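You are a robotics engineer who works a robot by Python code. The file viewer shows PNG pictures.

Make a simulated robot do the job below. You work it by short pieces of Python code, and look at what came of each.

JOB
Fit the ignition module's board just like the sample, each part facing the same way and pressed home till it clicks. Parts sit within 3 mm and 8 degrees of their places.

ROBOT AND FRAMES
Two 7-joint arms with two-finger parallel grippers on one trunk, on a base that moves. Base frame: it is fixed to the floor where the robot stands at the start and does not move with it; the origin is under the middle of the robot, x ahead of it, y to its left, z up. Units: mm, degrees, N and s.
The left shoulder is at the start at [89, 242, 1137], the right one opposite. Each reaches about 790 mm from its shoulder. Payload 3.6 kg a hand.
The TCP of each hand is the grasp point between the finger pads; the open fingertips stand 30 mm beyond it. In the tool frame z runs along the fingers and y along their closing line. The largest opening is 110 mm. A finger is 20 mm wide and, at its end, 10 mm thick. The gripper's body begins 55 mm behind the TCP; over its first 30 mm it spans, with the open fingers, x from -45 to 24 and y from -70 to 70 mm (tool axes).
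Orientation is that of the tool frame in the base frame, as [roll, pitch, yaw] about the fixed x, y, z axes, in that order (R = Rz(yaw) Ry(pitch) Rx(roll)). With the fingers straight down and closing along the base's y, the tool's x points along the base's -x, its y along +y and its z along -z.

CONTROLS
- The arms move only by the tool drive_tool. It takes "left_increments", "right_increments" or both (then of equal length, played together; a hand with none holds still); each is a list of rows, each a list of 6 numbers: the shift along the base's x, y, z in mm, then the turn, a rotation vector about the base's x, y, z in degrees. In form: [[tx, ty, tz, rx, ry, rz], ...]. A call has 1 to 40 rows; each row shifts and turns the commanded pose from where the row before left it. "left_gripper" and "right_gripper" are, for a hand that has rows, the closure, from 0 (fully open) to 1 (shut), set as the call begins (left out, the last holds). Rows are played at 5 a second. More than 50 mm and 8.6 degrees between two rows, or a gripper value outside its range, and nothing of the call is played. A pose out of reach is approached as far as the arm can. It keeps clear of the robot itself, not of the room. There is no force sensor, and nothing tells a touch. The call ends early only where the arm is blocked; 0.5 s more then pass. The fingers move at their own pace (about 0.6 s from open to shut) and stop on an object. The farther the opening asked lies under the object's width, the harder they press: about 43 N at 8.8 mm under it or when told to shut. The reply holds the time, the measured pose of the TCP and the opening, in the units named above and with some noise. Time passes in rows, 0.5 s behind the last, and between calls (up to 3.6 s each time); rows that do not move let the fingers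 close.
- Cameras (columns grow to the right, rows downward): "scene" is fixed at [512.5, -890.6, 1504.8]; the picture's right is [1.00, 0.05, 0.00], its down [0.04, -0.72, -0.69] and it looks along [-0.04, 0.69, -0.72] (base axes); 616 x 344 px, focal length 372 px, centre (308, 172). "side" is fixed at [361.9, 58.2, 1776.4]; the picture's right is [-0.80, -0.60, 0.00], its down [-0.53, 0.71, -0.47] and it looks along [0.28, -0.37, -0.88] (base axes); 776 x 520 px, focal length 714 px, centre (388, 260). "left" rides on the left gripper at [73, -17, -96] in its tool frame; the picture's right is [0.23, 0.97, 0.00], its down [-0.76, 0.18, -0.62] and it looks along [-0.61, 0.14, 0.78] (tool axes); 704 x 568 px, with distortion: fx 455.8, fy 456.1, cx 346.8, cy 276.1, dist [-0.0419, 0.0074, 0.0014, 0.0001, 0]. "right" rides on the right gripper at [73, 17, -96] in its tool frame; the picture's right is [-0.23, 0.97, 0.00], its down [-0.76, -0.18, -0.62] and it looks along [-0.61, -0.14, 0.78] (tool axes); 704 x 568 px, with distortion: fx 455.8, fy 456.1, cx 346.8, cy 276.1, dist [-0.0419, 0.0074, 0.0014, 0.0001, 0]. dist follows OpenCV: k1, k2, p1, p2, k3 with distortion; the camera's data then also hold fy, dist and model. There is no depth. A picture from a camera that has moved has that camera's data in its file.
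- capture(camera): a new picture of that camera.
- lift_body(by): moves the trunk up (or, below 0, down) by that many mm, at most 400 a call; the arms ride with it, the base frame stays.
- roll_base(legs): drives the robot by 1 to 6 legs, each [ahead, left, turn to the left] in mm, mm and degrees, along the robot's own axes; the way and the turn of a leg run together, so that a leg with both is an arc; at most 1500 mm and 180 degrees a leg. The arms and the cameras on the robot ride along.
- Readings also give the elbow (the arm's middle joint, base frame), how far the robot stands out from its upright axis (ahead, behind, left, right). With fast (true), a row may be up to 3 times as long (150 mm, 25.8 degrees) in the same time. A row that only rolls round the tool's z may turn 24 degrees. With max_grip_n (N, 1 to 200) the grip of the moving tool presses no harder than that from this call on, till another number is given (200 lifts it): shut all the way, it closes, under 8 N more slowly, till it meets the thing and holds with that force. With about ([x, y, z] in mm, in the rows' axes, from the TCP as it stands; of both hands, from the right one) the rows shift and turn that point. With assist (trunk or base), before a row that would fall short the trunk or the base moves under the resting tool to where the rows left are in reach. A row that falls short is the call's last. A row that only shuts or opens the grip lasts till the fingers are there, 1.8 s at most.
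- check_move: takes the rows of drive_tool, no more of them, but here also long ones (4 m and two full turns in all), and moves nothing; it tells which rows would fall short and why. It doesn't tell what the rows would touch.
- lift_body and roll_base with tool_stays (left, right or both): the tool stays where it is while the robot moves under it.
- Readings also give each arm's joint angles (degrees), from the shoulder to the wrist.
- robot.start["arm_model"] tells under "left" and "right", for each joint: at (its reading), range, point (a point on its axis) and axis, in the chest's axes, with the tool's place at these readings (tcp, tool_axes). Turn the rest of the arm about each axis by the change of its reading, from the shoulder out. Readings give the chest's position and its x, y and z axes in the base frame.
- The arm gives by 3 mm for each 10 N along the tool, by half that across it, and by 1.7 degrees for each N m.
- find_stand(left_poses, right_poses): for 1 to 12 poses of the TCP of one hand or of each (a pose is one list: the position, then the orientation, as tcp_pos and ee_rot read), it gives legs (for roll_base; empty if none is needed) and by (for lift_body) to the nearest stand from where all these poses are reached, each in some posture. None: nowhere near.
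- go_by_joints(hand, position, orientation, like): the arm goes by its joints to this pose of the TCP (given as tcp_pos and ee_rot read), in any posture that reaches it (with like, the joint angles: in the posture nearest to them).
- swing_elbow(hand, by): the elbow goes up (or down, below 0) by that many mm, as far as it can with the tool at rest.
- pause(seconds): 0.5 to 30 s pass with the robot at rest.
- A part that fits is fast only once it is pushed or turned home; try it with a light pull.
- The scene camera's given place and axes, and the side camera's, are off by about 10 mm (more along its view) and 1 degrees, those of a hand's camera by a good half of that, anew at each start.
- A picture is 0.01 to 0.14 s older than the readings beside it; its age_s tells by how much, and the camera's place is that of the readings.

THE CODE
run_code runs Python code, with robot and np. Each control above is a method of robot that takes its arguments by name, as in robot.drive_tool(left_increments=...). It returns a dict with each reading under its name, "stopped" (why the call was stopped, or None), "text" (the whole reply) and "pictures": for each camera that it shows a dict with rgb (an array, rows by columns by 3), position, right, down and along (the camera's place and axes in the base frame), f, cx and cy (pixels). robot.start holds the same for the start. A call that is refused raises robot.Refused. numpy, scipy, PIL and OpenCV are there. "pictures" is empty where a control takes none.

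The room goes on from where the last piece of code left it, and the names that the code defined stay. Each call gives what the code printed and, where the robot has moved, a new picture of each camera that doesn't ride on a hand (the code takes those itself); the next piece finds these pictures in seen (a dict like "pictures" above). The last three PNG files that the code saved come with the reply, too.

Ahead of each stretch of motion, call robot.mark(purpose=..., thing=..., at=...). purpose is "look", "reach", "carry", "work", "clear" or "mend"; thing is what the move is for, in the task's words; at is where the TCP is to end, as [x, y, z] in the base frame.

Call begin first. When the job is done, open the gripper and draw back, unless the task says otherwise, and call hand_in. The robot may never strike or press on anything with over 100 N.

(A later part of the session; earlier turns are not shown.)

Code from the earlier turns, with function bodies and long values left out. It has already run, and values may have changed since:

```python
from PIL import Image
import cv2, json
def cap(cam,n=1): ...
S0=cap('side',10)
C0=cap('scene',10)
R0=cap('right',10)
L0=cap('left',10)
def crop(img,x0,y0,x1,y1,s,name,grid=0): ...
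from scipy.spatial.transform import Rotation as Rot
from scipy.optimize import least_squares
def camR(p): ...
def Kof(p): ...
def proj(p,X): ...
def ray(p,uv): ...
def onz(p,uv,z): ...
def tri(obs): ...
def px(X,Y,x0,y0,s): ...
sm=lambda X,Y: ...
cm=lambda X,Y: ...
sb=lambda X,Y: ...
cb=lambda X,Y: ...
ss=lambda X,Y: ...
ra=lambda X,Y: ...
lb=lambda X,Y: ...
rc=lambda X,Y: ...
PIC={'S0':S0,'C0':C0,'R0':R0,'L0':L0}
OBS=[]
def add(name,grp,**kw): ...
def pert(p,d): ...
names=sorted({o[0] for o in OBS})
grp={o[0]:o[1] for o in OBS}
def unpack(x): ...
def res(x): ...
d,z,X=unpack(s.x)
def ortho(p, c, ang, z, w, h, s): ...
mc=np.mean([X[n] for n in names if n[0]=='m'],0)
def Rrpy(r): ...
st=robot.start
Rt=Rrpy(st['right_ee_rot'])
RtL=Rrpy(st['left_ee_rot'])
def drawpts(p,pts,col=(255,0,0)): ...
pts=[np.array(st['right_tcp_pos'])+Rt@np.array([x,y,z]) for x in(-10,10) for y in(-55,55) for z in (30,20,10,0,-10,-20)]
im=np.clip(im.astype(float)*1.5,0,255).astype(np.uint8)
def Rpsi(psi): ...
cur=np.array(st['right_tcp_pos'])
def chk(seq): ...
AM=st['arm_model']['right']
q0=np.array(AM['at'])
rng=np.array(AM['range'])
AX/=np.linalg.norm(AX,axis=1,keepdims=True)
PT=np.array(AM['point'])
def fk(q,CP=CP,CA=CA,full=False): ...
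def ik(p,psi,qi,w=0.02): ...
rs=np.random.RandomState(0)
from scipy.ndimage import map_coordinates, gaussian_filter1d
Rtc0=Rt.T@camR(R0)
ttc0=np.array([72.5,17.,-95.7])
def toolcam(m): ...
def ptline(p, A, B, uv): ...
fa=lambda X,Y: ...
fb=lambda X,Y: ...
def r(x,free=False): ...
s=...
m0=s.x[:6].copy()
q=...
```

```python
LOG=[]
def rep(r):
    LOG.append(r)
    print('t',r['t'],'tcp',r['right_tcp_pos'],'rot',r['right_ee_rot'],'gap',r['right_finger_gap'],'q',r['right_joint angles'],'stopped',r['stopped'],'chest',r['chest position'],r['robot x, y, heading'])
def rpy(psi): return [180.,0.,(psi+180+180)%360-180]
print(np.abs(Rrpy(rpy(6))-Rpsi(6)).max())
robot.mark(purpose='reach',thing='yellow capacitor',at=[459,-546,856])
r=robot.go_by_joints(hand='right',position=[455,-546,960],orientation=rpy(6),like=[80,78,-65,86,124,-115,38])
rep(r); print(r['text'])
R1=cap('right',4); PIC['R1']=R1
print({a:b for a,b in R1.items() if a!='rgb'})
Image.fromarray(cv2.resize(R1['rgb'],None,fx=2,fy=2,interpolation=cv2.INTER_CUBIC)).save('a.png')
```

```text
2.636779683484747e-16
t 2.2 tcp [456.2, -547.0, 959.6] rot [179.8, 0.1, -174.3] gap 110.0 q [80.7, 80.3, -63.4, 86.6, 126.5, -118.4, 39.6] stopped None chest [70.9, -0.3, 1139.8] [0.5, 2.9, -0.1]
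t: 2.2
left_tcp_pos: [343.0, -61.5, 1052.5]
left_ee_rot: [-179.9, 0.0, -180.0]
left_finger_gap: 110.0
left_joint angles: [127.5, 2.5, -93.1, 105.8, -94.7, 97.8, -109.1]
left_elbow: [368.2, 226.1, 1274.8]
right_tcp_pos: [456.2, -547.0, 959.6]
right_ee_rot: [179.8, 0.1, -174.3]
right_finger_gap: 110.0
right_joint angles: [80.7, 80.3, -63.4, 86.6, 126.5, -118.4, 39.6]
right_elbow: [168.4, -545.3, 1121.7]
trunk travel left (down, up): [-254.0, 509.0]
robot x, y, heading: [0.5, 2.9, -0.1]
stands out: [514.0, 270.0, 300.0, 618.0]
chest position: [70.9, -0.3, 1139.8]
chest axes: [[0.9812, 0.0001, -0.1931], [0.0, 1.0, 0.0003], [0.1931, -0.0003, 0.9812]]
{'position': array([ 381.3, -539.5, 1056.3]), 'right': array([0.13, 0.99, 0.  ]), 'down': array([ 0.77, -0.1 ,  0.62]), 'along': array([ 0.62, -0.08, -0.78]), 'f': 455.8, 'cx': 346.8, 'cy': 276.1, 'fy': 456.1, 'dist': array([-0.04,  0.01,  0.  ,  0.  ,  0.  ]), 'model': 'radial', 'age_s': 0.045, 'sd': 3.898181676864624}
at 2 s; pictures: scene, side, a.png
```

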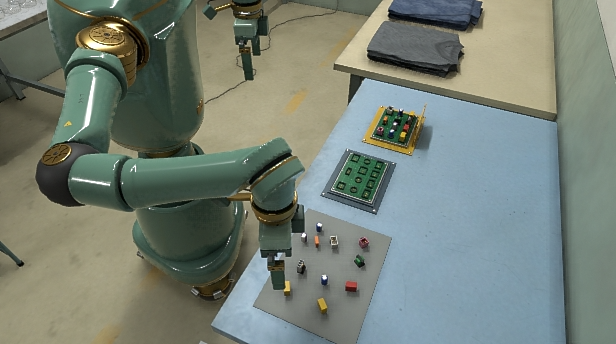

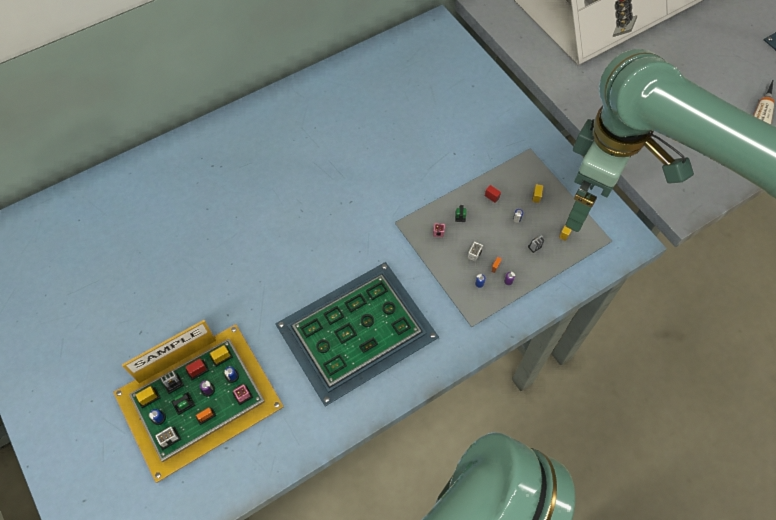

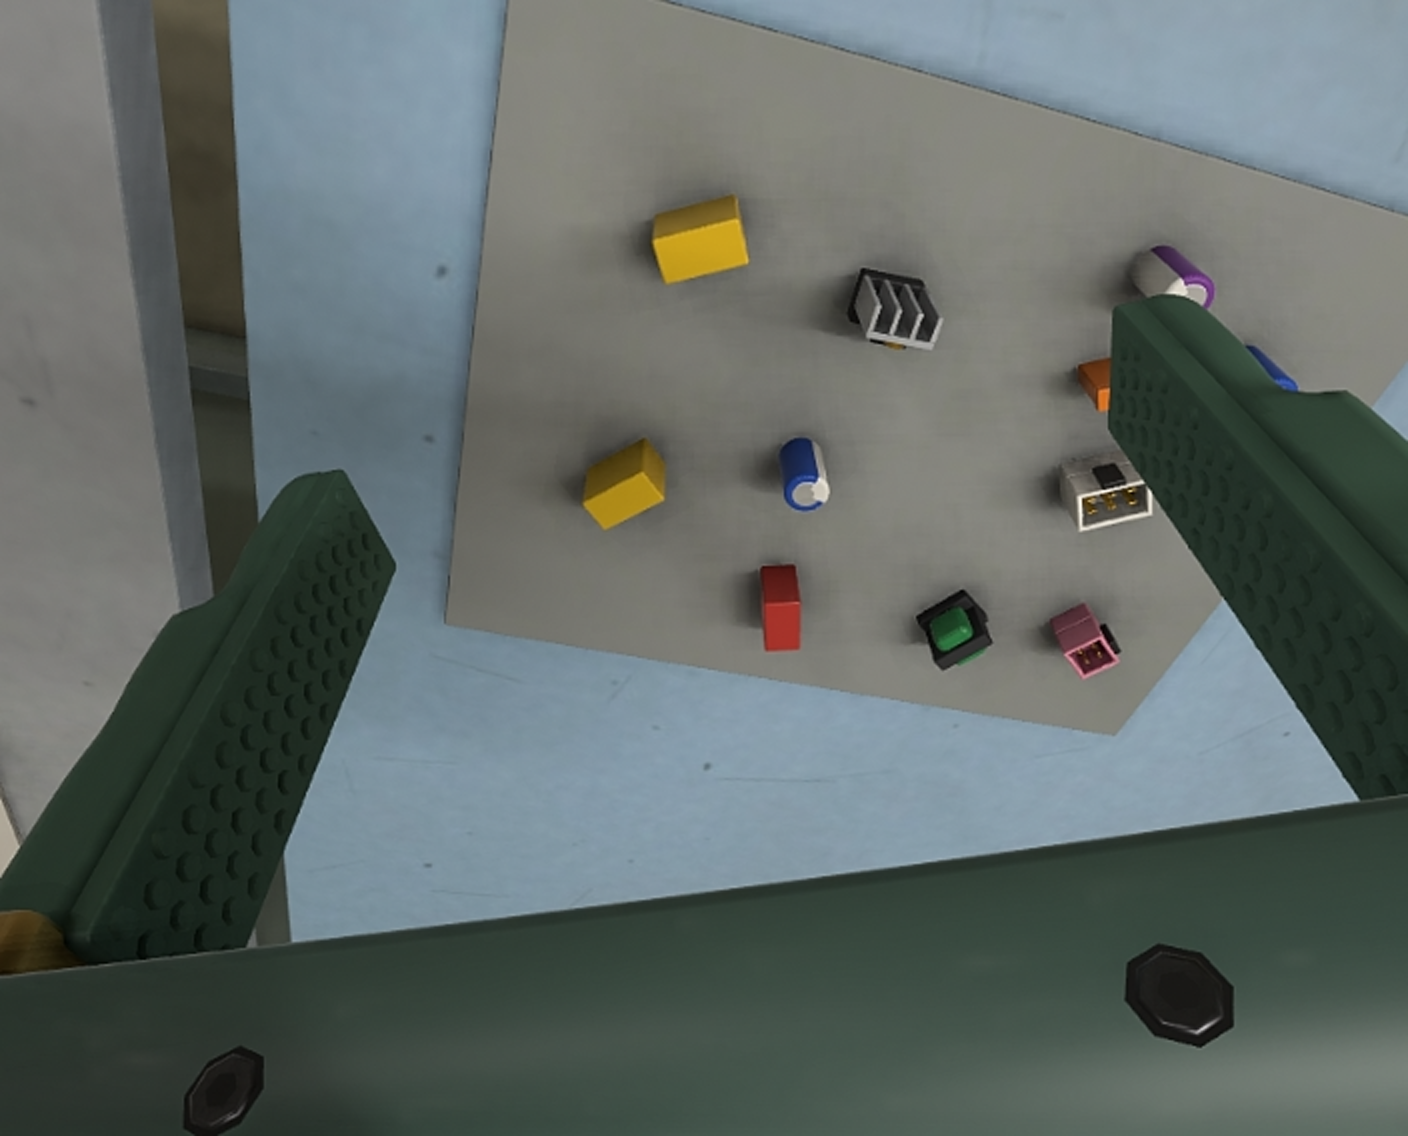

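```python
np.set_printoptions(precision=3)
Rt1=Rrpy(r['right_ee_rot']); print(Rt1.T@(R1['position']-r['right_tcp_pos']), Rot.from_matrix(Rtc0.T@Rt1.T@camR(R1)).as_rotvec(degrees=True))
print(fk(r['right_joint angles'],np.array(r['chest position']),np.array(r['chest axes']).T)[0])
for i in range(3):
    c=robot.capture(camera='right'); p=c['pictures']['right']; print(p['position'],p['right'],p['along'],p['age_s'],p['rgb'].mean())
np.set_printoptions(precision=2)
# ---------- model-based edge fitting
PAR={};PRI={}
def setp(n,v,sig,mean=None):
    PAR[n]=np.array(v,float); PRI[n]=(np.array(v if mean is None else mean,float),np.ones(len(v))*np.array(sig,float))
def Rz(a): a=np.radians(a); c,s=np.cos(a),np.sin(a); return np.array([[c,-s,0],[s,c,0],[0,0,1.]])
VIEW={}
def addview(k,p,hand=True,gap=110):
    VIEW[k]=dict(p=p,hand=hand,gap=gap,lab=cv2.GaussianBlur(p['rgb'].astype(np.float32),(0,0),.6))
    setp('v_'+k,np.zeros(6),[.5,.5,.5,.1,.1,.1] if hand else [10,10,15,1,1,1])
def vcam(k,P=None):
    P=P or PAR; v=VIEW[k]
    return pert(pert(v['p'],P['v_'+k]),P['mount']) if v['hand'] else pert(v['p'],P['v_'+k])
setp('mount',m0,[.7,.7,1.,.25,.25,.15])
addview('R0',R0); addview('R1',R1); addview('S0',S0,False); addview('C0',C0,False)
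PAR['v_S0']=d['S0'].copy(); PAR['v_C0']=d['C0'].copy()
def seg(A,B,n=None,m=.12):
    A=np.array(A,float);B=np.array(B,float); n=n or 10
    t=np.linspace(m,1-m,n)[:,None]; return A+(B-A)*t,np.tile((B-A)/np.linalg.norm(B-A),(n,1))
def boxedges(L,W,z0,z1,top_only=False,n=10,c=(0,0)):
    # returns points,tangents,normal1,normal2
    cs=[(L/2,W/2),(-L/2,W/2),(-L/2,-W/2),(L/2,-W/2)]; cs=[(a+c[0],b+c[1]) for a,b in cs]
    ns=[(0,1,0),(-1,0,0),(0,-1,0),(1,0,0)]; out=[]
    def put(A,B,n1,n2):
        p,t=seg(A,B,n); out.append(np.c_[p,t,np.tile(n1,(n,1)),np.tile(n2,(n,1))])
    for i in range(4):
        a,b=cs[i],cs[(i+1)%4]; put(a+(z1,),b+(z1,),ns[i],(0,0,1))
    if not top_only:
        for i in range(4):
            a,b=cs[i],cs[(i+1)%4]; put(a+(z0,),b+(z0,),ns[i],ns[i]); put(a+(z0,),a+(z1,),ns[i],ns[i-1])
    return np.vstack(out)
def place(E,R,t):
    return np.c_[E[:,:3]@R.T+t,E[:,3:6]@R.T,E[:,6:9]@R.T,E[:,9:12]@R.T]
MODEL={}
setp('mat',[mc[0],mc[1],-21,205,265.5],[20,20,5,10,10]); setp('zm',[816.8],15)
MODEL['mat']=(['mat','zm'],lambda P:place(boxedges(P['mat'][3],P['mat'][4],0,0,True,40),Rz(P['mat'][2]),np.r_[P['mat'][:2],P['zm']]))
def addbox(n,pose,dim,dn=None,top_only=False):
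    dn='d_'+(dn or n); setp(n,pose,[20,20,20])
    if dn not in PAR: setp(dn,dim,4)
    MODEL[n]=([n,dn,'zm'],lambda P:place(boxedges(P[dn][0],P[dn][1],0,P[dn][2],top_only),Rz(P[n][2]),np.r_[P[n][:2],P['zm']]))
addbox('yB',[459.4,-546.2,95.7],[22,11.5,20]); addbox('yA',[530.2,-578.2,115],[22,11.5,20]); addbox('red',[586.9,-535.2,175],[22,11.5,20])
addbox('org',[513.4,-433.7,96],[19,7.5,18]); addbox('wht',[550.9,-433.2,98],[22,14,18]); addbox('pnk',[615.9,-431.7,32],[15.5,13.5,18])
def gripmask(gap):
    p=toolcam(PAR['mount']); M=np.zeros((568,704),np.uint8)
    for sgn in(-1,1):
        for (t,z1,z0) in((11,31,-50),(18,10,-50)):
            c=np.array([[x,sgn*(gap/2+y),z] for x in(-11,11) for y in(-.7,t) for z in(z1,z0)])
            cv2.fillConvexPoly(M,cv2.convexHull(np.round(proj(p,c)).astype(np.int32)),1)
    cv2.fillConvexPoly(M,np.array([[0,482],[703,392],[703,567],[0,567]]),1)
    return M
MEAS={}
def measure(k,n,w=3,sel=None,thr=4,occ=None):
    v=VIEW[k]; c=vcam(k); E=MODEL[n][1](PAR); to=c['position']-E[:,:3]; to/=np.linalg.norm(to,axis=1,keepdims=True)
    f1=(E[:,6:9]*to).sum(1); f2=(E[:,9:12]*to).sum(1)
    vis=(np.maximum(f1,f2)>.15)&(np.minimum(np.abs(f1),np.abs(f2))>.06)&(to@c['along']<-.3)
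    if sel is not None: vis&=sel
    u=proj(c,E[:,:3]); t=proj(c,E[:,:3]+E[:,3:6]*.5)-u; t/=np.linalg.norm(t,axis=1,keepdims=True)+1e-9; nr=np.c_[-t[:,1],t[:,0]]
    H,W_=v['lab'].shape[:2]; vis&=(u[:,0]>w+2)&(u[:,0]<W_-w-3)&(u[:,1]>w+2)&(u[:,1]<H-w-3)
    if v['hand']:
        M=gripmask(v['gap']); 
        if 'occ' in v: M=M|v['occ']
        M=cv2.dilate(M,np.ones((3,3),np.uint8)); ii=np.clip(np.round(u).astype(int),0,[W_-1,H-1]); vis&=M[ii[:,1],ii[:,0]]==0
    idx=np.where(vis)[0]
    if len(idx)==0: MEAS.pop((k,n),None); return 0
    ss_=np.arange(-w-1,w+1.01,.25); prof=0
    for o in(-1,0,1):
        pp=u[idx,None]+nr[idx,None]*ss_[None,:,None]+t[idx,None]*o
        prof=prof+np.stack([map_coordinates(v['lab'][...,ch],[pp[...,1],pp[...,0]],order=1) for ch in range(3)],-1)/3
    g=np.linalg.norm(gaussian_filter1d(prof,2,axis=1,order=1,mode='nearest'),axis=2)*4
    loc=np.zeros_like(g,bool); loc[:,4:-4]=(g[:,4:-4]>=g[:,3:-5])&(g[:,4:-4]>=g[:,5:-3])
    sc=g*loc*np.exp(-.5*(ss_/w)**2); j=np.clip(sc.argmax(1),1,len(ss_)-2); a=np.arange(len(idx)); ok=sc[a,j]>thr
    den=g[a,j-1]-2*g[a,j]+g[a,j+1]; off=ss_[j]+.25*.5*(g[a,j-1]-g[a,j+1])/np.where(np.abs(den)>1e-9,den,-1)
    idx=idx[ok]; MEAS[(k,n)]=(idx,u[idx]+nr[idx]*off[ok,None],nr[idx]); return len(idx)
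def solve(free,keys=None,sig=.5,show=False):
    keys=[k for k in (keys or list(MEAS)) if k in MEAS]; free=list(dict.fromkeys(free)); sz=[len(PAR[f]) for f in free]; of=dict(zip(free,np.cumsum([0]+sz))); N=sum(sz)
    def rs(key,cams,mods):
        idx,uv,nr=MEAS[key]; return ((proj(cams[key[0]],mods[key[1]][idx,:3])-uv)*nr).sum(1)
    vs={k[0] for k in keys}; ms={k[1] for k in keys}
    for it in range(4):
        cams={v:vcam(v) for v in vs}; mods={n:MODEL[n][1](PAR) for n in ms}
        r0={k:rs(k,cams,mods) for k in keys}; J={k:np.zeros((len(r0[k]),N)) for k in keys}
        for f in free:
            av=[v for v in vs if f=='v_'+v or(f=='mount' and VIEW[v]['hand'])]; am=[n for n in ms if f in MODEL[n][0]]
            for i in range(len(PAR[f])):
                P=dict(PAR); P[f]=PAR[f].copy(); P[f][i]+=1e-3
                c2=dict(cams); c2.update({v:vcam(v,P) for v in av}); m2=dict(mods); m2.update({n:MODEL[n][1](P) for n in am})
                for k in keys:
                    if k[0] in av or k[1] in am: J[k][:,of[f]+i]=(rs(k,c2,m2)-r0[k])/1e-3
        Jm=np.vstack([J[k] for k in keys]); rr=np.concatenate([r0[k] for k in keys])
        ps=np.concatenate([PRI[f][1] for f in free]); pr=np.concatenate([PAR[f]-PRI[f][0] for f in free])
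        dx=np.zeros(N)
        for _ in range(8):
            e=rr+Jm@dx; sc_=max(sig,np.median(np.abs(e))*1.5); wt=1/(1+(e/sc_)**2)/(sig*2)**2
            A=Jm.T@(Jm*wt[:,None])+np.diag(1/ps**2); dx=-np.linalg.solve(A,Jm.T@(wt*rr)+pr/ps**2)
        for f in free: PAR[f]=PAR[f]+dx[of[f]:of[f]+len(PAR[f])]
        if np.abs(dx).max()<.02: break
    sd=np.sqrt(np.diag(np.linalg.inv(A)))
    if show:
        for f in free: print(f,PAR[f],'+-',sd[of[f]:of[f]+len(PAR[f])])
        print('med res',np.median(np.abs(e)),len(e))
def overlay(k,ns,box,s,name,gain=1,pts=True):
    x0,y0,x1,y1=[int(b) for b in box]; x0=max(x0,0);y0=max(y0,0); c=vcam(k)
    im=cv2.resize(np.clip(VIEW[k]['p']['rgb'][y0:y1,x0:x1]*float(gain),0,255).astype(np.uint8),None,fx=s,fy=s,interpolation=cv2.INTER_CUBIC)
    f=lambda u:tuple(np.round((u-[x0,y0]+.5)*s-.5).astype(int).tolist())
    for n in ns:
        E=MODEL[n][1](PAR); to=c['position']-E[:,:3]; vis=(np.maximum((E[:,6:9]*to).sum(1),(E[:,9:12]*to).sum(1))>0)&(to@c['along']<0)
        if pts and (k,n) in MEAS:
            for u in MEAS[(k,n)][1]: cv2.circle(im,f(u),2,(0,255,255),1)
        for u in proj(c,E[vis,:3]): cv2.circle(im,f(u),1,(255,0,255),-1)
    if name: Image.fromarray(im).save(name)
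    return im
boxes=['yB','yA','red','org','wht','pnk']
overlay('R1',['mat']+boxes,(200,0,704,400),3,'a.png'); overlay('R0',['mat']+boxes,(240,130,540,340),4,'b.png')
```

```text
[ 73.616  15.24  -96.776] [ 0.083 -0.04  -0.14 ]
[ 456.081 -546.496  960.589]
[ 381.3 -539.5 1056.3] [0.129 0.992 0.004] [ 0.619 -0.078 -0.781] 0.045 96.93337534677764
[ 381.3 -539.5 1056.3] [0.129 0.992 0.004] [ 0.619 -0.078 -0.781] 0.045 95.30696906343363
[ 381.3 -539.5 1056.3] [0.129 0.992 0.004] [ 0.619 -0.078 -0.781] 0.045 110.67420074423815
at 2 s; pictures: a.png, b.png
```

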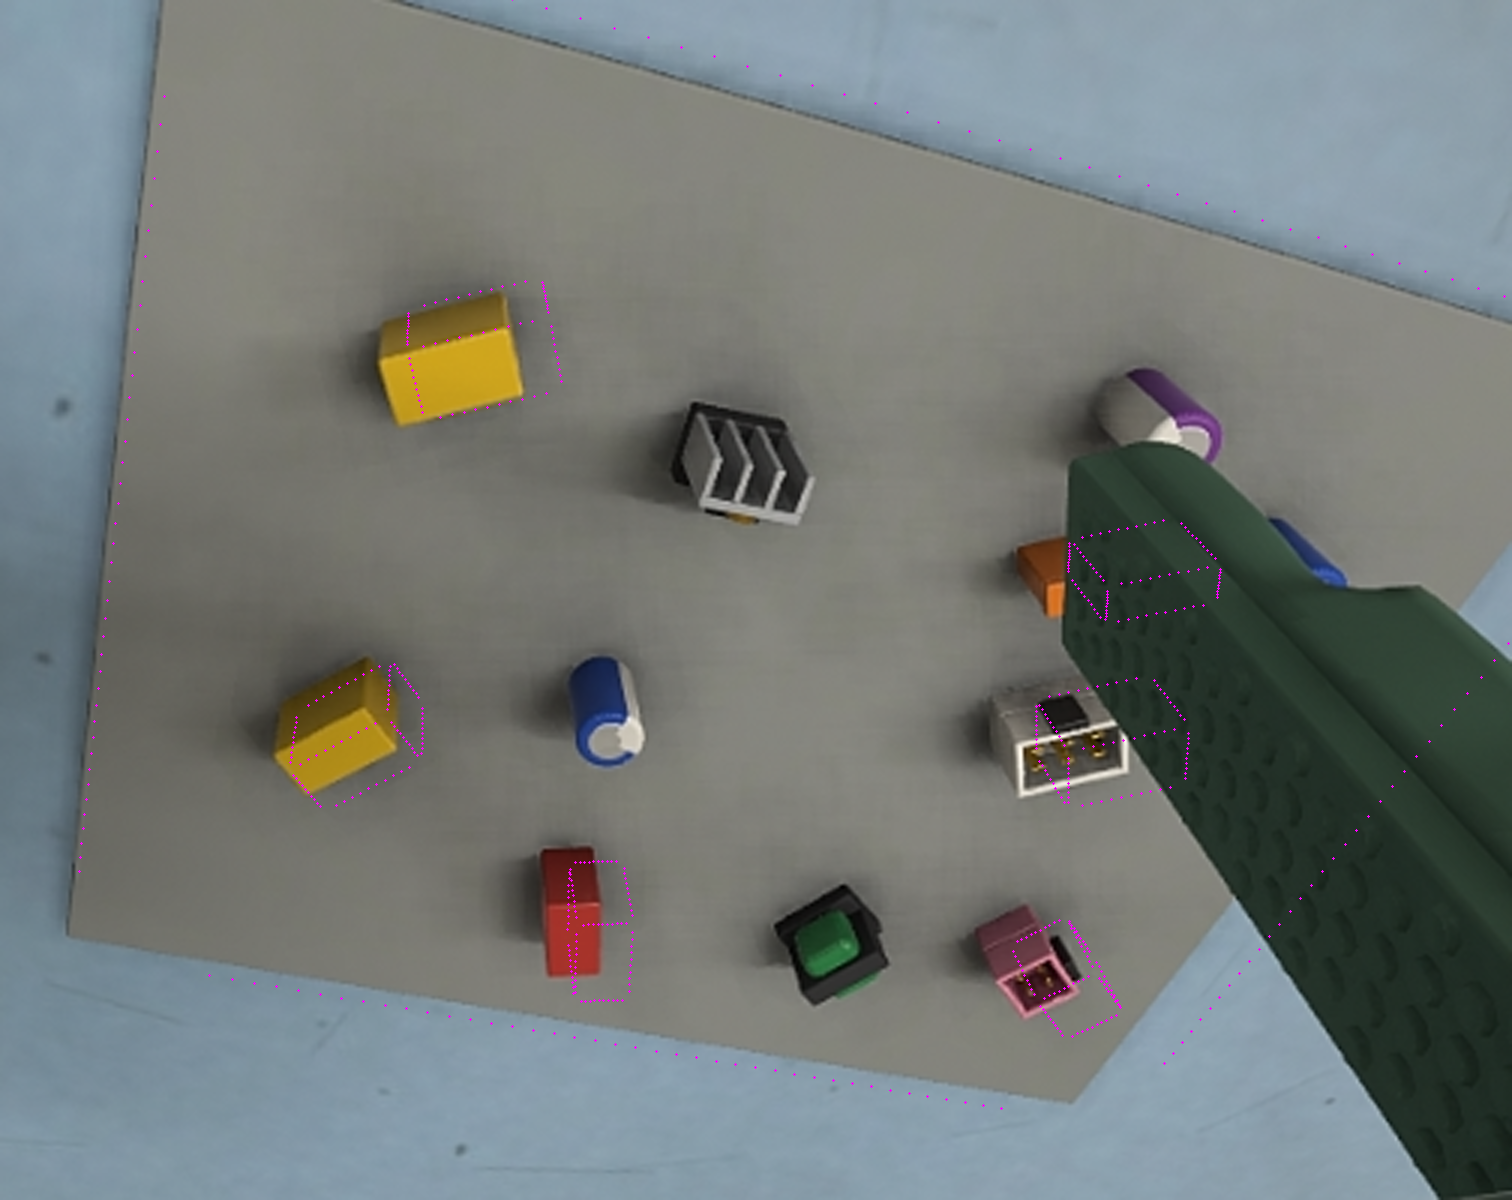

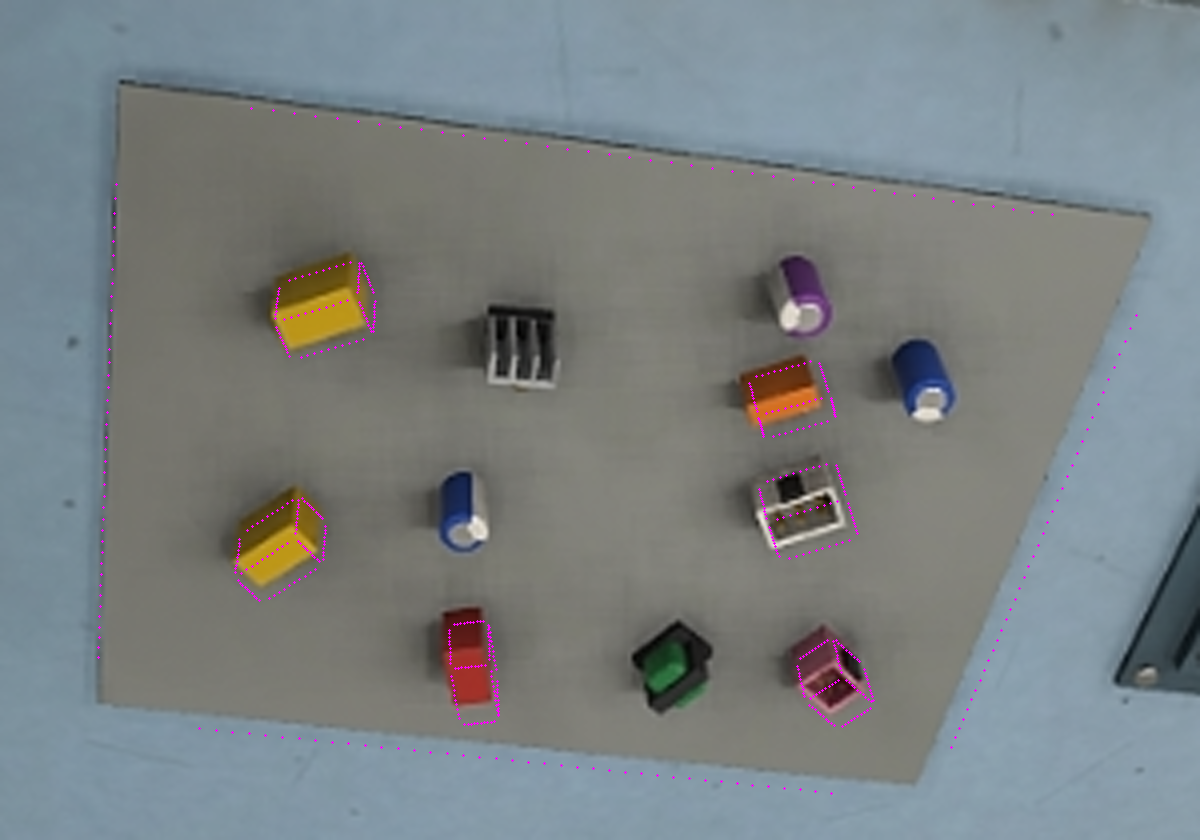

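```python
FM=m0.copy()   # camera in the true tool frame (from the fingers)
def gripmask(gap):
    p=toolcam(FM); M=np.zeros((568,704),np.uint8)
    for sgn in(-1,1):
        for (t,z1,z0) in((11,31,-50),(18,10,-50)):
            c=np.array([[x,sgn*(gap/2+y),z] for x in(-11,11) for y in(-.7,t) for z in(z1,z0)])
            cv2.fillConvexPoly(M,cv2.convexHull(np.round(proj(p,c)).astype(np.int32)),1)
    cv2.fillConvexPoly(M,np.array([[0,482],[703,392],[703,567],[0,567]]),1)
    return M
setp('mount',m0,[2,2,2,.3,.3,.2])
old=PAR['mat'].copy(); oz=PAR['zm'][0]
for w in(16,8,3,2):
    for k in('R0','R1','S0','C0'): measure(k,'mat',w if k[0]=='R' else 3)
    solve(['mat','zm','v_S0','v_C0']+(['mount','v_R0','v_R1'] if w<10 else []),sig=max(.5,w/4),show=w==2)
sc=(PAR['mat'][3]+PAR['mat'][4])/(old[3]+old[4])
def mat2new(p): return PAR['mat'][:2]+sc*(Rz(PAR['mat'][2]-old[2])[:2,:2]@(np.array(p)-old[:2]))
for n in boxes: PAR[n][:2]=mat2new(PAR[n][:2])
for w in(3,2,2):
    for k in('R0','R1','S0'):
        for n in boxes: measure(k,n,w if k!='S0' else 1.5)
    solve(['mat','zm','v_S0','v_C0','mount','v_R0','v_R1']+boxes+['d_'+b for b in boxes],show=w==2)
overlay('R1',['mat']+boxes,(280,80,600,360),4,'a.png'); overlay('R0',['mat']+boxes,(280,180,480,320),6,'b.png')
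```

```text
mat [ 549.   -497.    -20.82  213.05  273.35] +- [2.31 2.19 0.21 0.85 0.95]
zm [797.98] +- [2.46]
v_S0 [-2.67 -0.88 -3.53 -0.48  0.18 -0.25] +- [5.34 6.66 4.51 0.33 0.27 0.23]
v_C0 [  6.37   2.78 -14.08   0.22   0.62  -0.46] +- [7.63 7.59 4.28 0.48 0.48 0.37]
mount [-3.77 -4.19 12.51  0.21  0.03 -0.1 ] +- [1.94 1.95 1.94 0.19 0.16 0.17]
v_R0 [-0.09  0.17  0.11 -0.05 -0.02 -0.02] +- [0.48 0.47 0.49 0.08 0.08 0.09]
v_R1 [ 0.12 -0.18 -0.13  0.03  0.01  0.02] +- [0.47 0.47 0.49 0.09 0.08 0.08]
med res 0.08102246894559677 560
mat [ 546.57 -496.84  -20.93  211.17  271.61] +- [2.14 2.08 0.21 0.81 0.95]
zm [798.91] +- [2.38]
v_S0 [-6.02 -4.48  3.44 -0.68  0.49 -0.15] +- [4.73 5.37 4.06 0.27 0.23 0.2 ]
v_C0 [  5.79   2.39 -10.21   0.18   0.57  -0.32] +- [7.62 7.56 4.21 0.48 0.48 0.37]
mount [-3.77 -4.31 12.36  0.42  0.    0.01] +- [1.88 1.91 1.92 0.15 0.15 0.16]
v_R0 [-0.4   0.15  0.03 -0.08 -0.03  0.02] +- [0.47 0.46 0.49 0.08 0.08 0.08]
v_R1 [ 0.43 -0.16 -0.06  0.08  0.03  0.01] +- [0.47 0.46 0.49 0.08 0.08 0.08]
yB [ 465.48 -551.27   96.91] +- [2.04 2.03 0.89]
yA [ 538.28 -583.92  114.38] +- [2.13 2.12 0.75]
red [ 595.5  -539.96  176.1 ] +- [2.2  2.14 0.99]
org [ 521.88 -436.18   96.8 ] +- [2.1  2.02 1.37]
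wht [ 559.08 -434.89  101.53] +- [2.15 2.06 1.17]
pnk [ 625.75 -432.72   33.1 ] +- [2.28 2.12 1.28]
d_yB [21.68 11.76 19.95] +- [0.26 0.22 0.53]
d_yA [21.81 11.86 19.26] +- [0.23 0.2  0.35]
d_red [21.65 11.85 19.58] +- [0.32 0.3  0.33]
d_org [17.22  6.72 17.53] +- [0.51 0.34 0.48]
d_wht [20.71 12.61 18.03] +- [0.6  0.32 0.39]
d_pnk [14.81 13.18 17.33] +- [0.41 0.24 0.37]
med res 0.16752877216194406 1698
mat [ 546.57 -496.88  -20.93  211.05  271.47] +- [2.14 2.07 0.21 0.81 0.95]
zm [799.17] +- [2.38]
v_S0 [-6.36 -4.08  4.08 -0.65  0.52 -0.15] +- [4.72 5.35 4.07 0.27 0.23 0.2 ]
v_C0 [  5.81   2.36 -10.02   0.18   0.58  -0.32] +- [7.62 7.56 4.21 0.48 0.48 0.37]
mount [-3.8  -4.31 12.34  0.4   0.01  0.01] +- [1.88 1.91 1.92 0.15 0.15 0.16]
v_R0 [-0.39  0.14  0.03 -0.07 -0.04  0.02] +- [0.47 0.46 0.49 0.08 0.08 0.08]
v_R1 [ 0.42 -0.15 -0.06  0.07  0.03  0.01] +- [0.47 0.46 0.49 0.08 0.08 0.08]
yB [ 465.51 -551.29   96.94] +- [2.04 2.03 0.89]
yA [ 538.26 -583.93  114.38] +- [2.13 2.12 0.75]
red [ 595.46 -539.98  176.11] +- [2.2  2.14 0.99]
org [ 521.89 -436.26   96.63] +- [2.09 2.02 1.36]
wht [ 558.92 -434.78  100.51] +- [2.14 2.06 1.24]
pnk [ 625.7  -432.79   33.17] +- [2.28 2.12 1.27]
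d_yB [21.68 11.76 19.88] +- [0.26 0.22 0.52]
d_yA [21.8  11.86 19.22] +- [0.23 0.2  0.35]
d_red [21.64 11.83 19.55] +- [0.32 0.3  0.33]
d_org [17.28  6.75 17.47] +- [0.51 0.34 0.48]
d_wht [20.73 12.49 18.16] +- [0.59 0.3  0.38]
d_pnk [14.83 13.16 17.29] +- [0.41 0.24 0.37]
med res 0.16540140893434 1700
at 2 s; pictures: a.png, b.png
```

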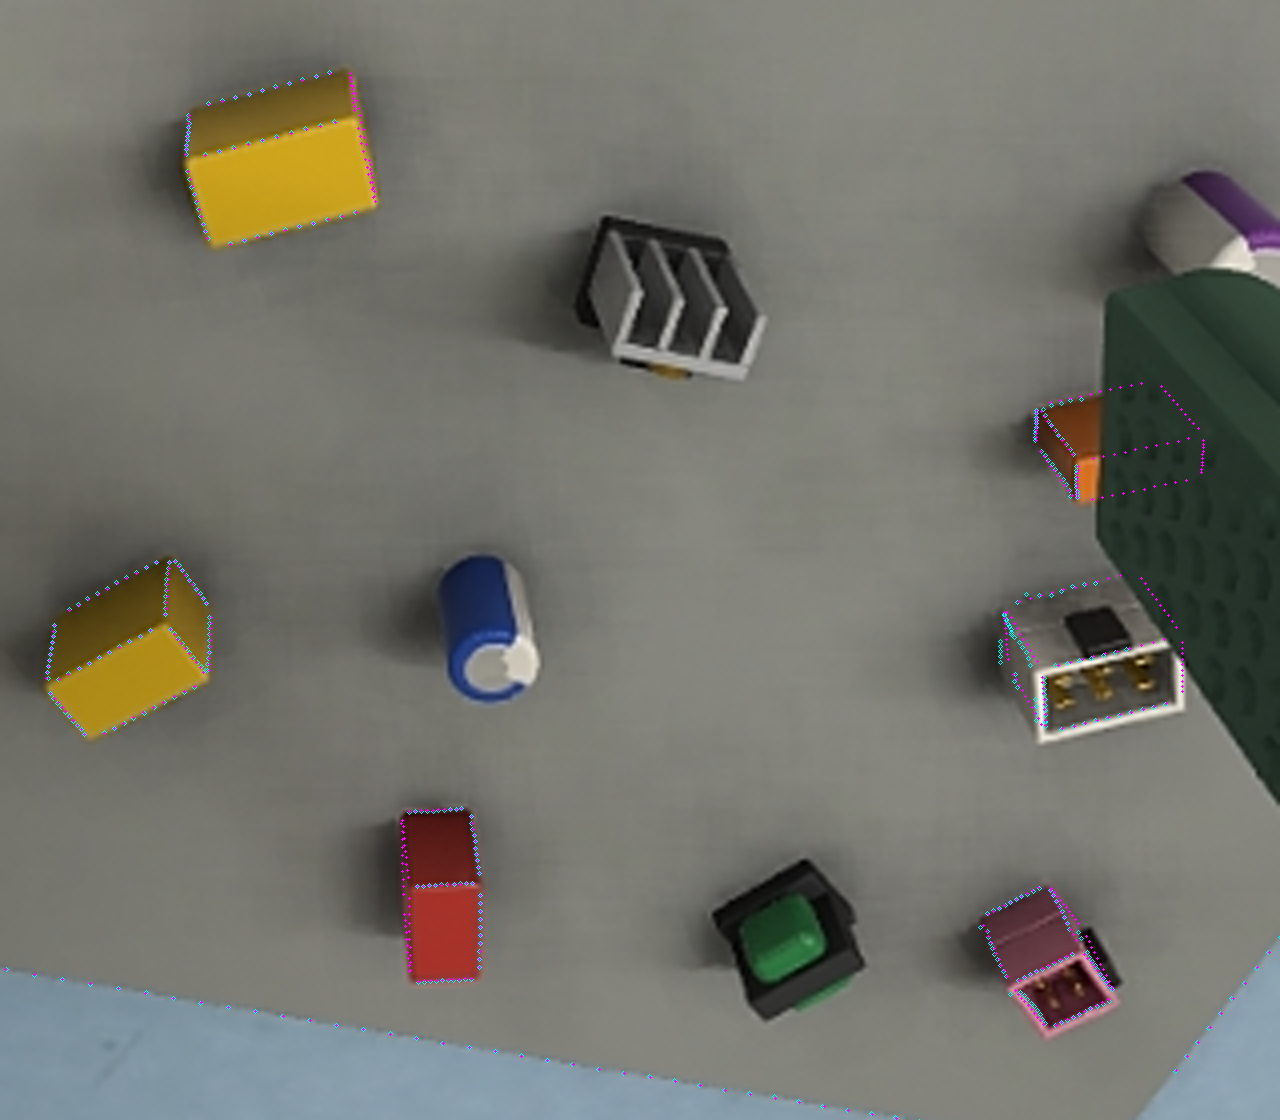

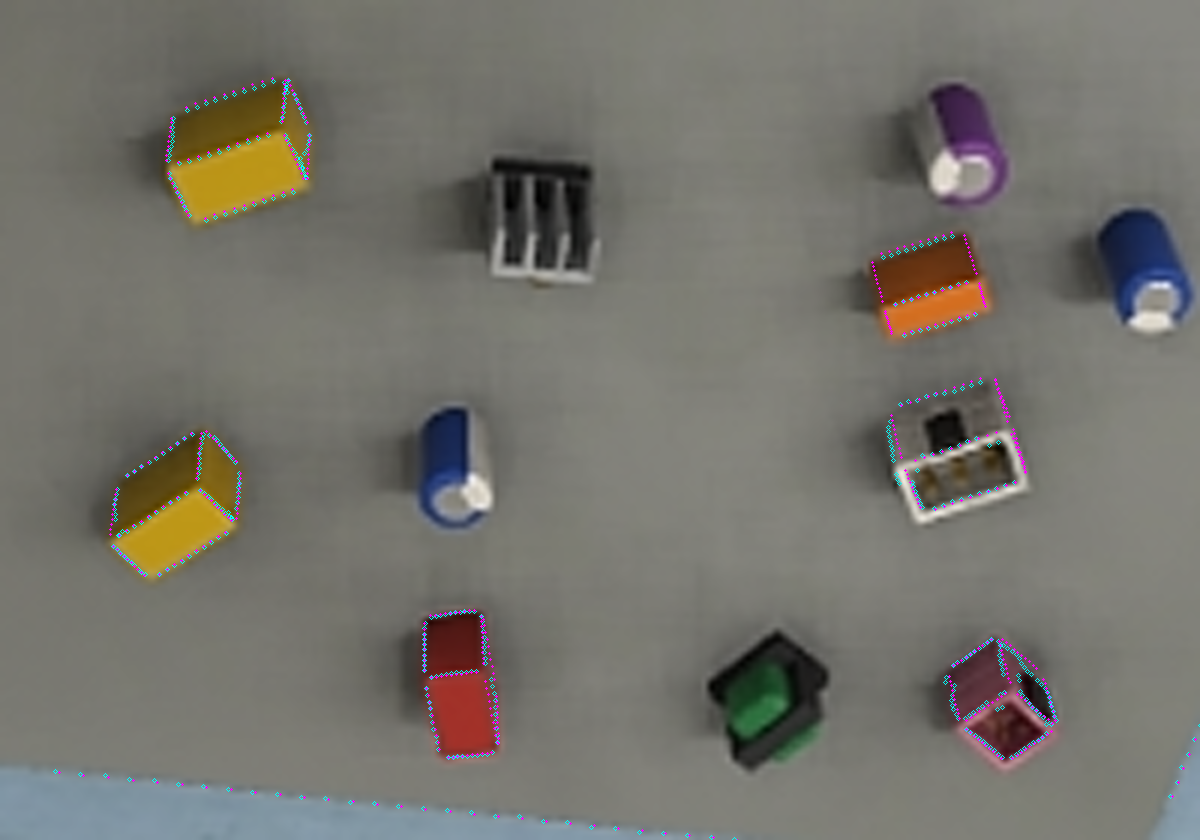

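```python
addview('L0',L0,False); setp('v_L0',np.zeros(6),[6,6,10,.6,.6,.6])
# re-init board + L0 from the screw points
def resb(x):
    c={'S0':vcam('S0'),'C0':vcam('C0'),'R0':vcam('R0'),'L0':pert(L0,x[:6])}
    z={'jig':x[6],'brd':x[7]}; nn=[n for n in names if n[0]!='m']; Xp={n:np.r_[x[8+2*i:10+2*i],z[grp[n]]] for i,n in enumerate(nn)}
    return np.concatenate([(proj(c[k],Xp[n])[0]-uv)/.4 for n,g,k,uv in OBS if n[0]!='m']+[x[:6]/[6,6,10,.6,.6,.6]])
nn=[n for n in names if n[0]!='m']
s=least_squares(resb,np.r_[np.zeros(6),803,812,np.concatenate([X[n][:2] for n in nn])]); print(s.x[:8],np.abs(s.fun).max())
X2={n:s.x[8+2*i:10+2*i] for i,n in enumerate(nn)}; PAR['v_L0']=s.x[:6].copy()
bc=np.mean([X2[n] for n in ['b_fr','b_nr','b_fl','b_nl']],0); uu=(X2['b_fl']-X2['b_fr'])+(X2['b_nl']-X2['b_nr']); print(bc,np.degrees(np.arctan2(uu[1],uu[0])),np.linalg.norm(uu)/2)
# board frame: x along the long side toward the sample (69 deg), y toward the robot
setp('brd',[bc[0],bc[1],69.07,s.x[7]-1],[10,10,3,10])
setp('sk',[5,2],[3,1])   # height, wall
setp('grid',[37.3,33.3],[2,2])
SOCK={'yL':(1.5,-1,'r',23.5,13.5),'hs':(.5,-1,'r',19.5,15.5),'red':(-.5,-1,'r',23.5,13.5),'yR':(-1.5,-1,'r',23.5,13.5),
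      'bL':(1.5,0,'c',14.5,14.5),'chk':(.5,0,'r',21.5,17.5),'pur':(-.5,0,'c',14.5,14.5),'bR':(-1.5,0,'c',14.5,14.5),
      'wht':(1.5,1,'r',23.5,15.5),'org':(0,1,'r',19.5,8.5),'pnk':(-1.5,1,'r',17.5,15.5)}
def circ(r,z,n=24,side=False):
    a=np.arange(n)*2*np.pi/n; nr=np.c_[np.cos(a),np.sin(a),0*a]; return np.c_[nr*r+[0,0,z],-np.sin(a),np.cos(a),0*a,nr,(nr if side else np.tile([0,0,1.],(n,1)))]
def sockpos(n,P=None):
    P=P or PAR; g=SOCK[n]; return np.r_[P['brd'][:2],P['brd'][3]]+Rz(P['brd'][2])@np.r_[g[0]*P['grid'][0]+P['o_'+n][0],g[1]*P['grid'][1]+P['o_'+n][1],0]
def sockE(n,P):
    h,t=P['sk']; L=P['i_'+n][0]; W=P['i_'+n][-1]
    if SOCK[n][2]=='r':
        o=boxedges(L+2*t,W+2*t,0,h,n=8); top=o[:32]; bot=o[32:].reshape(4,2,8,12)[:,0].reshape(-1,12)
        i1=boxedges(L,W,0,h,True,8); i0=boxedges(L,W,0,0,True,8)
    else:
        top=circ(L/2+t,h); bot=circ(L/2+t,0,side=True); i1=circ(L/2,h); i0=circ(L/2,0)
    # silhouettes against the green board only
    top=top.copy(); top[:,6:9]*=-1; top[:,9:12]=top[:,6:9]
    i1[:,9:12]=i1[:,6:9]; i0[:,6:9]*=-1; i0[:,9:12]=i0[:,6:9]
    return place(np.vstack([top,bot,i1,i0]),Rz(P['brd'][2]),sockpos(n,P))
for n,g in SOCK.items():
    setp('o_'+n,[0,0],.3); setp('i_'+n,g[3:5] if g[2]=='r' else g[3:4],1.5)
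    MODEL['s_'+n]=(['brd','sk','grid','o_'+n,'i_'+n],lambda P,n=n:sockE(n,P))
socks=['s_'+n for n in SOCK]
mk=np.zeros((568,704),np.uint8)
for w in(2.5,2,1.5):
    for n in socks: measure('S0',n,1.5)
    for n in('s_wht','s_org','s_pur'): measure('L0',n,w)
    measure('R0','s_yR',w)
    solve(['brd','sk','grid','v_L0']+['i_'+n for n in SOCK],keys=[k for k in MEAS if k[1] in socks],show=w==1.5)
overlay('L0',['s_wht','s_org','s_pur'],(70,270,220,345),9,'a.png',1.3); overlay('S0',socks,(285,265,430,395),8,'b.png',1.3)
```

```text
[  2.56  -1.53   5.31   0.01   0.16   0.29 803.08 812.43] 2.0557476440006894
[ 628.22 -228.16] 68.87663217672524 140.81692991380268
brd [ 628.78 -228.41   68.91  811.54] +- [0.15 0.18 0.11 0.41]
sk [3.12 2.68] +- [0.44 0.2 ]
grid [36.97 32.94] +- [0.14 0.11]
v_L0 [0.46 0.54 8.51 0.11 0.35 0.46] +- [3.92 3.63 6.38 0.42 0.48 0.27]
i_yL [23.5  12.56] +- [1.5  0.56]
i_hs [19.07 14.44] +- [0.78 0.56]
i_red [22.47 12.32] +- [0.54 0.59]
i_yR [22.69 12.78] +- [0.46 0.48]
i_bL [13.52] +- [0.56]
i_chk [20.83 16.42] +- [0.79 0.55]
i_pur [13.55] +- [0.44]
i_bR [13.49] +- [0.6]
i_wht [23.5  14.48] +- [1.5  0.45]
i_org [19.16  6.59] +- [0.63 0.48]
i_pnk [16.56 14.49] +- [0.54 0.55]
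med res 0.1444256964973868 671
at 2 s; pictures: a.png, b.png
```

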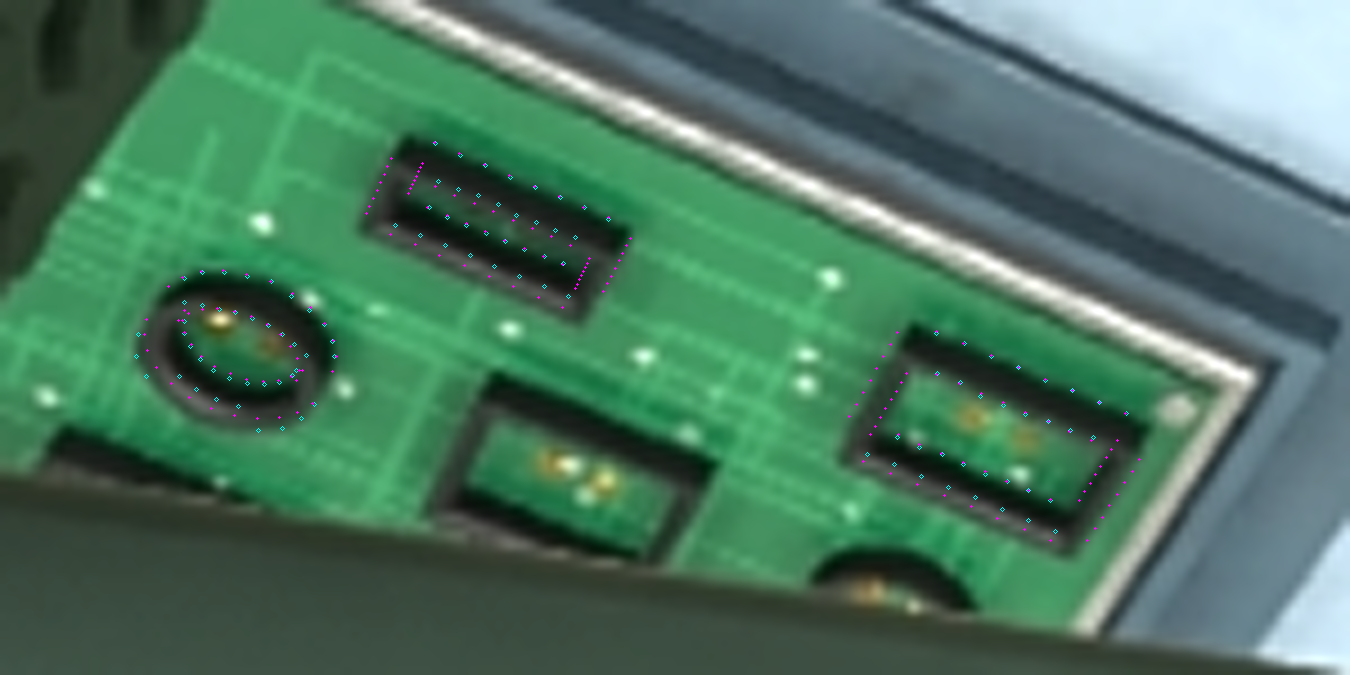

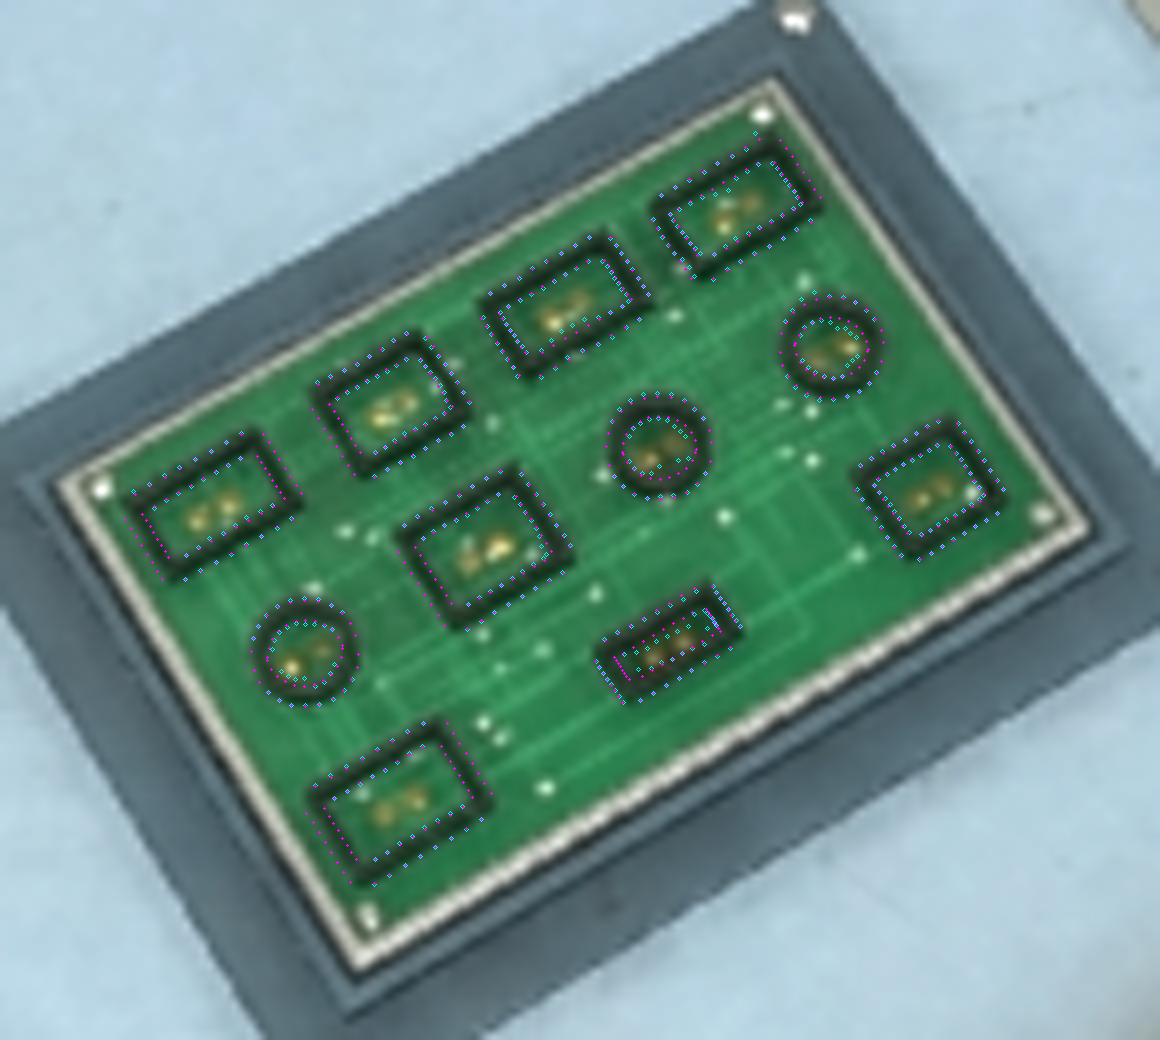

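```python
def toolpose(k,P=None):
    c=vcam(k,P); t=toolcam(FM); R=camR(c)@camR(t).T; return c['position']-R@t['position'],R
def psiof(R): return np.degrees(np.arctan2(-R[1,0],-R[0,0]))
def tilt(R): return Rot.from_matrix(R@Rpsi(psiof(R)).T).as_rotvec(degrees=True)[:2]
for k in('R0','R1'):
    p,R=toolpose(k); print(k,p,psiof(R),tilt(R))
CMD=np.array([455,-546,960,6.])
def rows_to(wps,vmax=42,wmax=8.2,ease=True,smooth=0):
    W=np.array([CMD]+[np.array(w,float) for w in wps])
    dl=np.maximum(np.linalg.norm(np.diff(W[:,:3],axis=0),axis=1)/vmax,np.abs(np.diff(W[:,3]))/wmax)+1e-9
    s=np.r_[0,np.cumsum(dl)]; n=max(1,int(np.ceil(s[-1]+(1.0 if ease and s[-1]>.5 else 0))))
    wt=np.ones(n)
    if ease and n>=3: wt[0]=wt[-1]=.5
    t=np.r_[0,np.cumsum(wt)]/wt.sum()*s[-1]
    Pp=np.stack([np.interp(t,s,W[:,i]) for i in range(4)],1); D=np.diff(Pp,axis=0)
    return [[float(a[0]),float(a[1]),float(a[2]),0.,0.,float(a[3])] for a in D]
def drive(rows,gap=None,**kw):
    global CMD,LAST
    if gap is not None: kw['right_gripper']=float(np.clip(1-gap/110,0,1))
    r=robot.drive_tool(right_increments=rows,**kw); a=np.sum(rows,0); CMD=CMD+[a[0],a[1],a[2],a[5]]; LAST=r
    LOG.append(r); print('t',r['t'],'cmd',CMD,'tcp',r['right_tcp_pos'],'rot',r['right_ee_rot'],'gap',r['right_finger_gap'],'stopped',r['stopped'])
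    if r['stopped'] or 'short' in r['text']: print(r['text'])
    return r
NV=[1]
def look(n=4):
    NV[0]+=1; k='R%d'%NV[0]; addview(k,cap('right',n),True,LAST['right_finger_gap']); VIEW[k]['cmd']=CMD.copy(); VIEW[k]['read']=LAST
    p,R=toolpose(k); print(k,'tool',p,round(psiof(R),2),'tilt',tilt(R),'tool-cmd',p-CMD[:3],round((psiof(R)-CMD[3]+180)%360-180,2)); return k
p,R=toolpose('R1'); off=np.r_[p-CMD[:3],psiof(R)-CMD[3]]; print(off)
tgt=np.r_[PAR['yB'][:2],865,PAR['yB'][2]-90]-off
robot.mark(purpose='reach',thing='yellow capacitor',at=[465.5,-551.3,837])
r=drive(rows_to([tgt],vmax=30),gap=38); print(r['pictures'].keys())
k=look()
overlay(k,['yB','mat'],(150,50,600,400),3,'a.png')
```

```text
R0 [ 309.34 -480.6  1150.36] -0.18307708344576093 [-0.12  0.03]
R1 [ 454.43 -548.09  960.62] 5.648871817574368 [0.15 0.09]
[-0.57 -2.09  0.62 -0.35]
t 4.0 cmd [ 466.08 -549.2   864.38    7.29] tcp [465.7, -549.1, 864.8] rot [-179.9, 0.0, -172.8] gap 37.7 stopped None
dict_keys([])
R2 tool [ 465.11 -549.05  866.03] 7.17 tilt [-0.19  0.24] tool-cmd [-0.97  0.15  1.65] -0.11
at 4 s; pictures: scene, side, a.png
```

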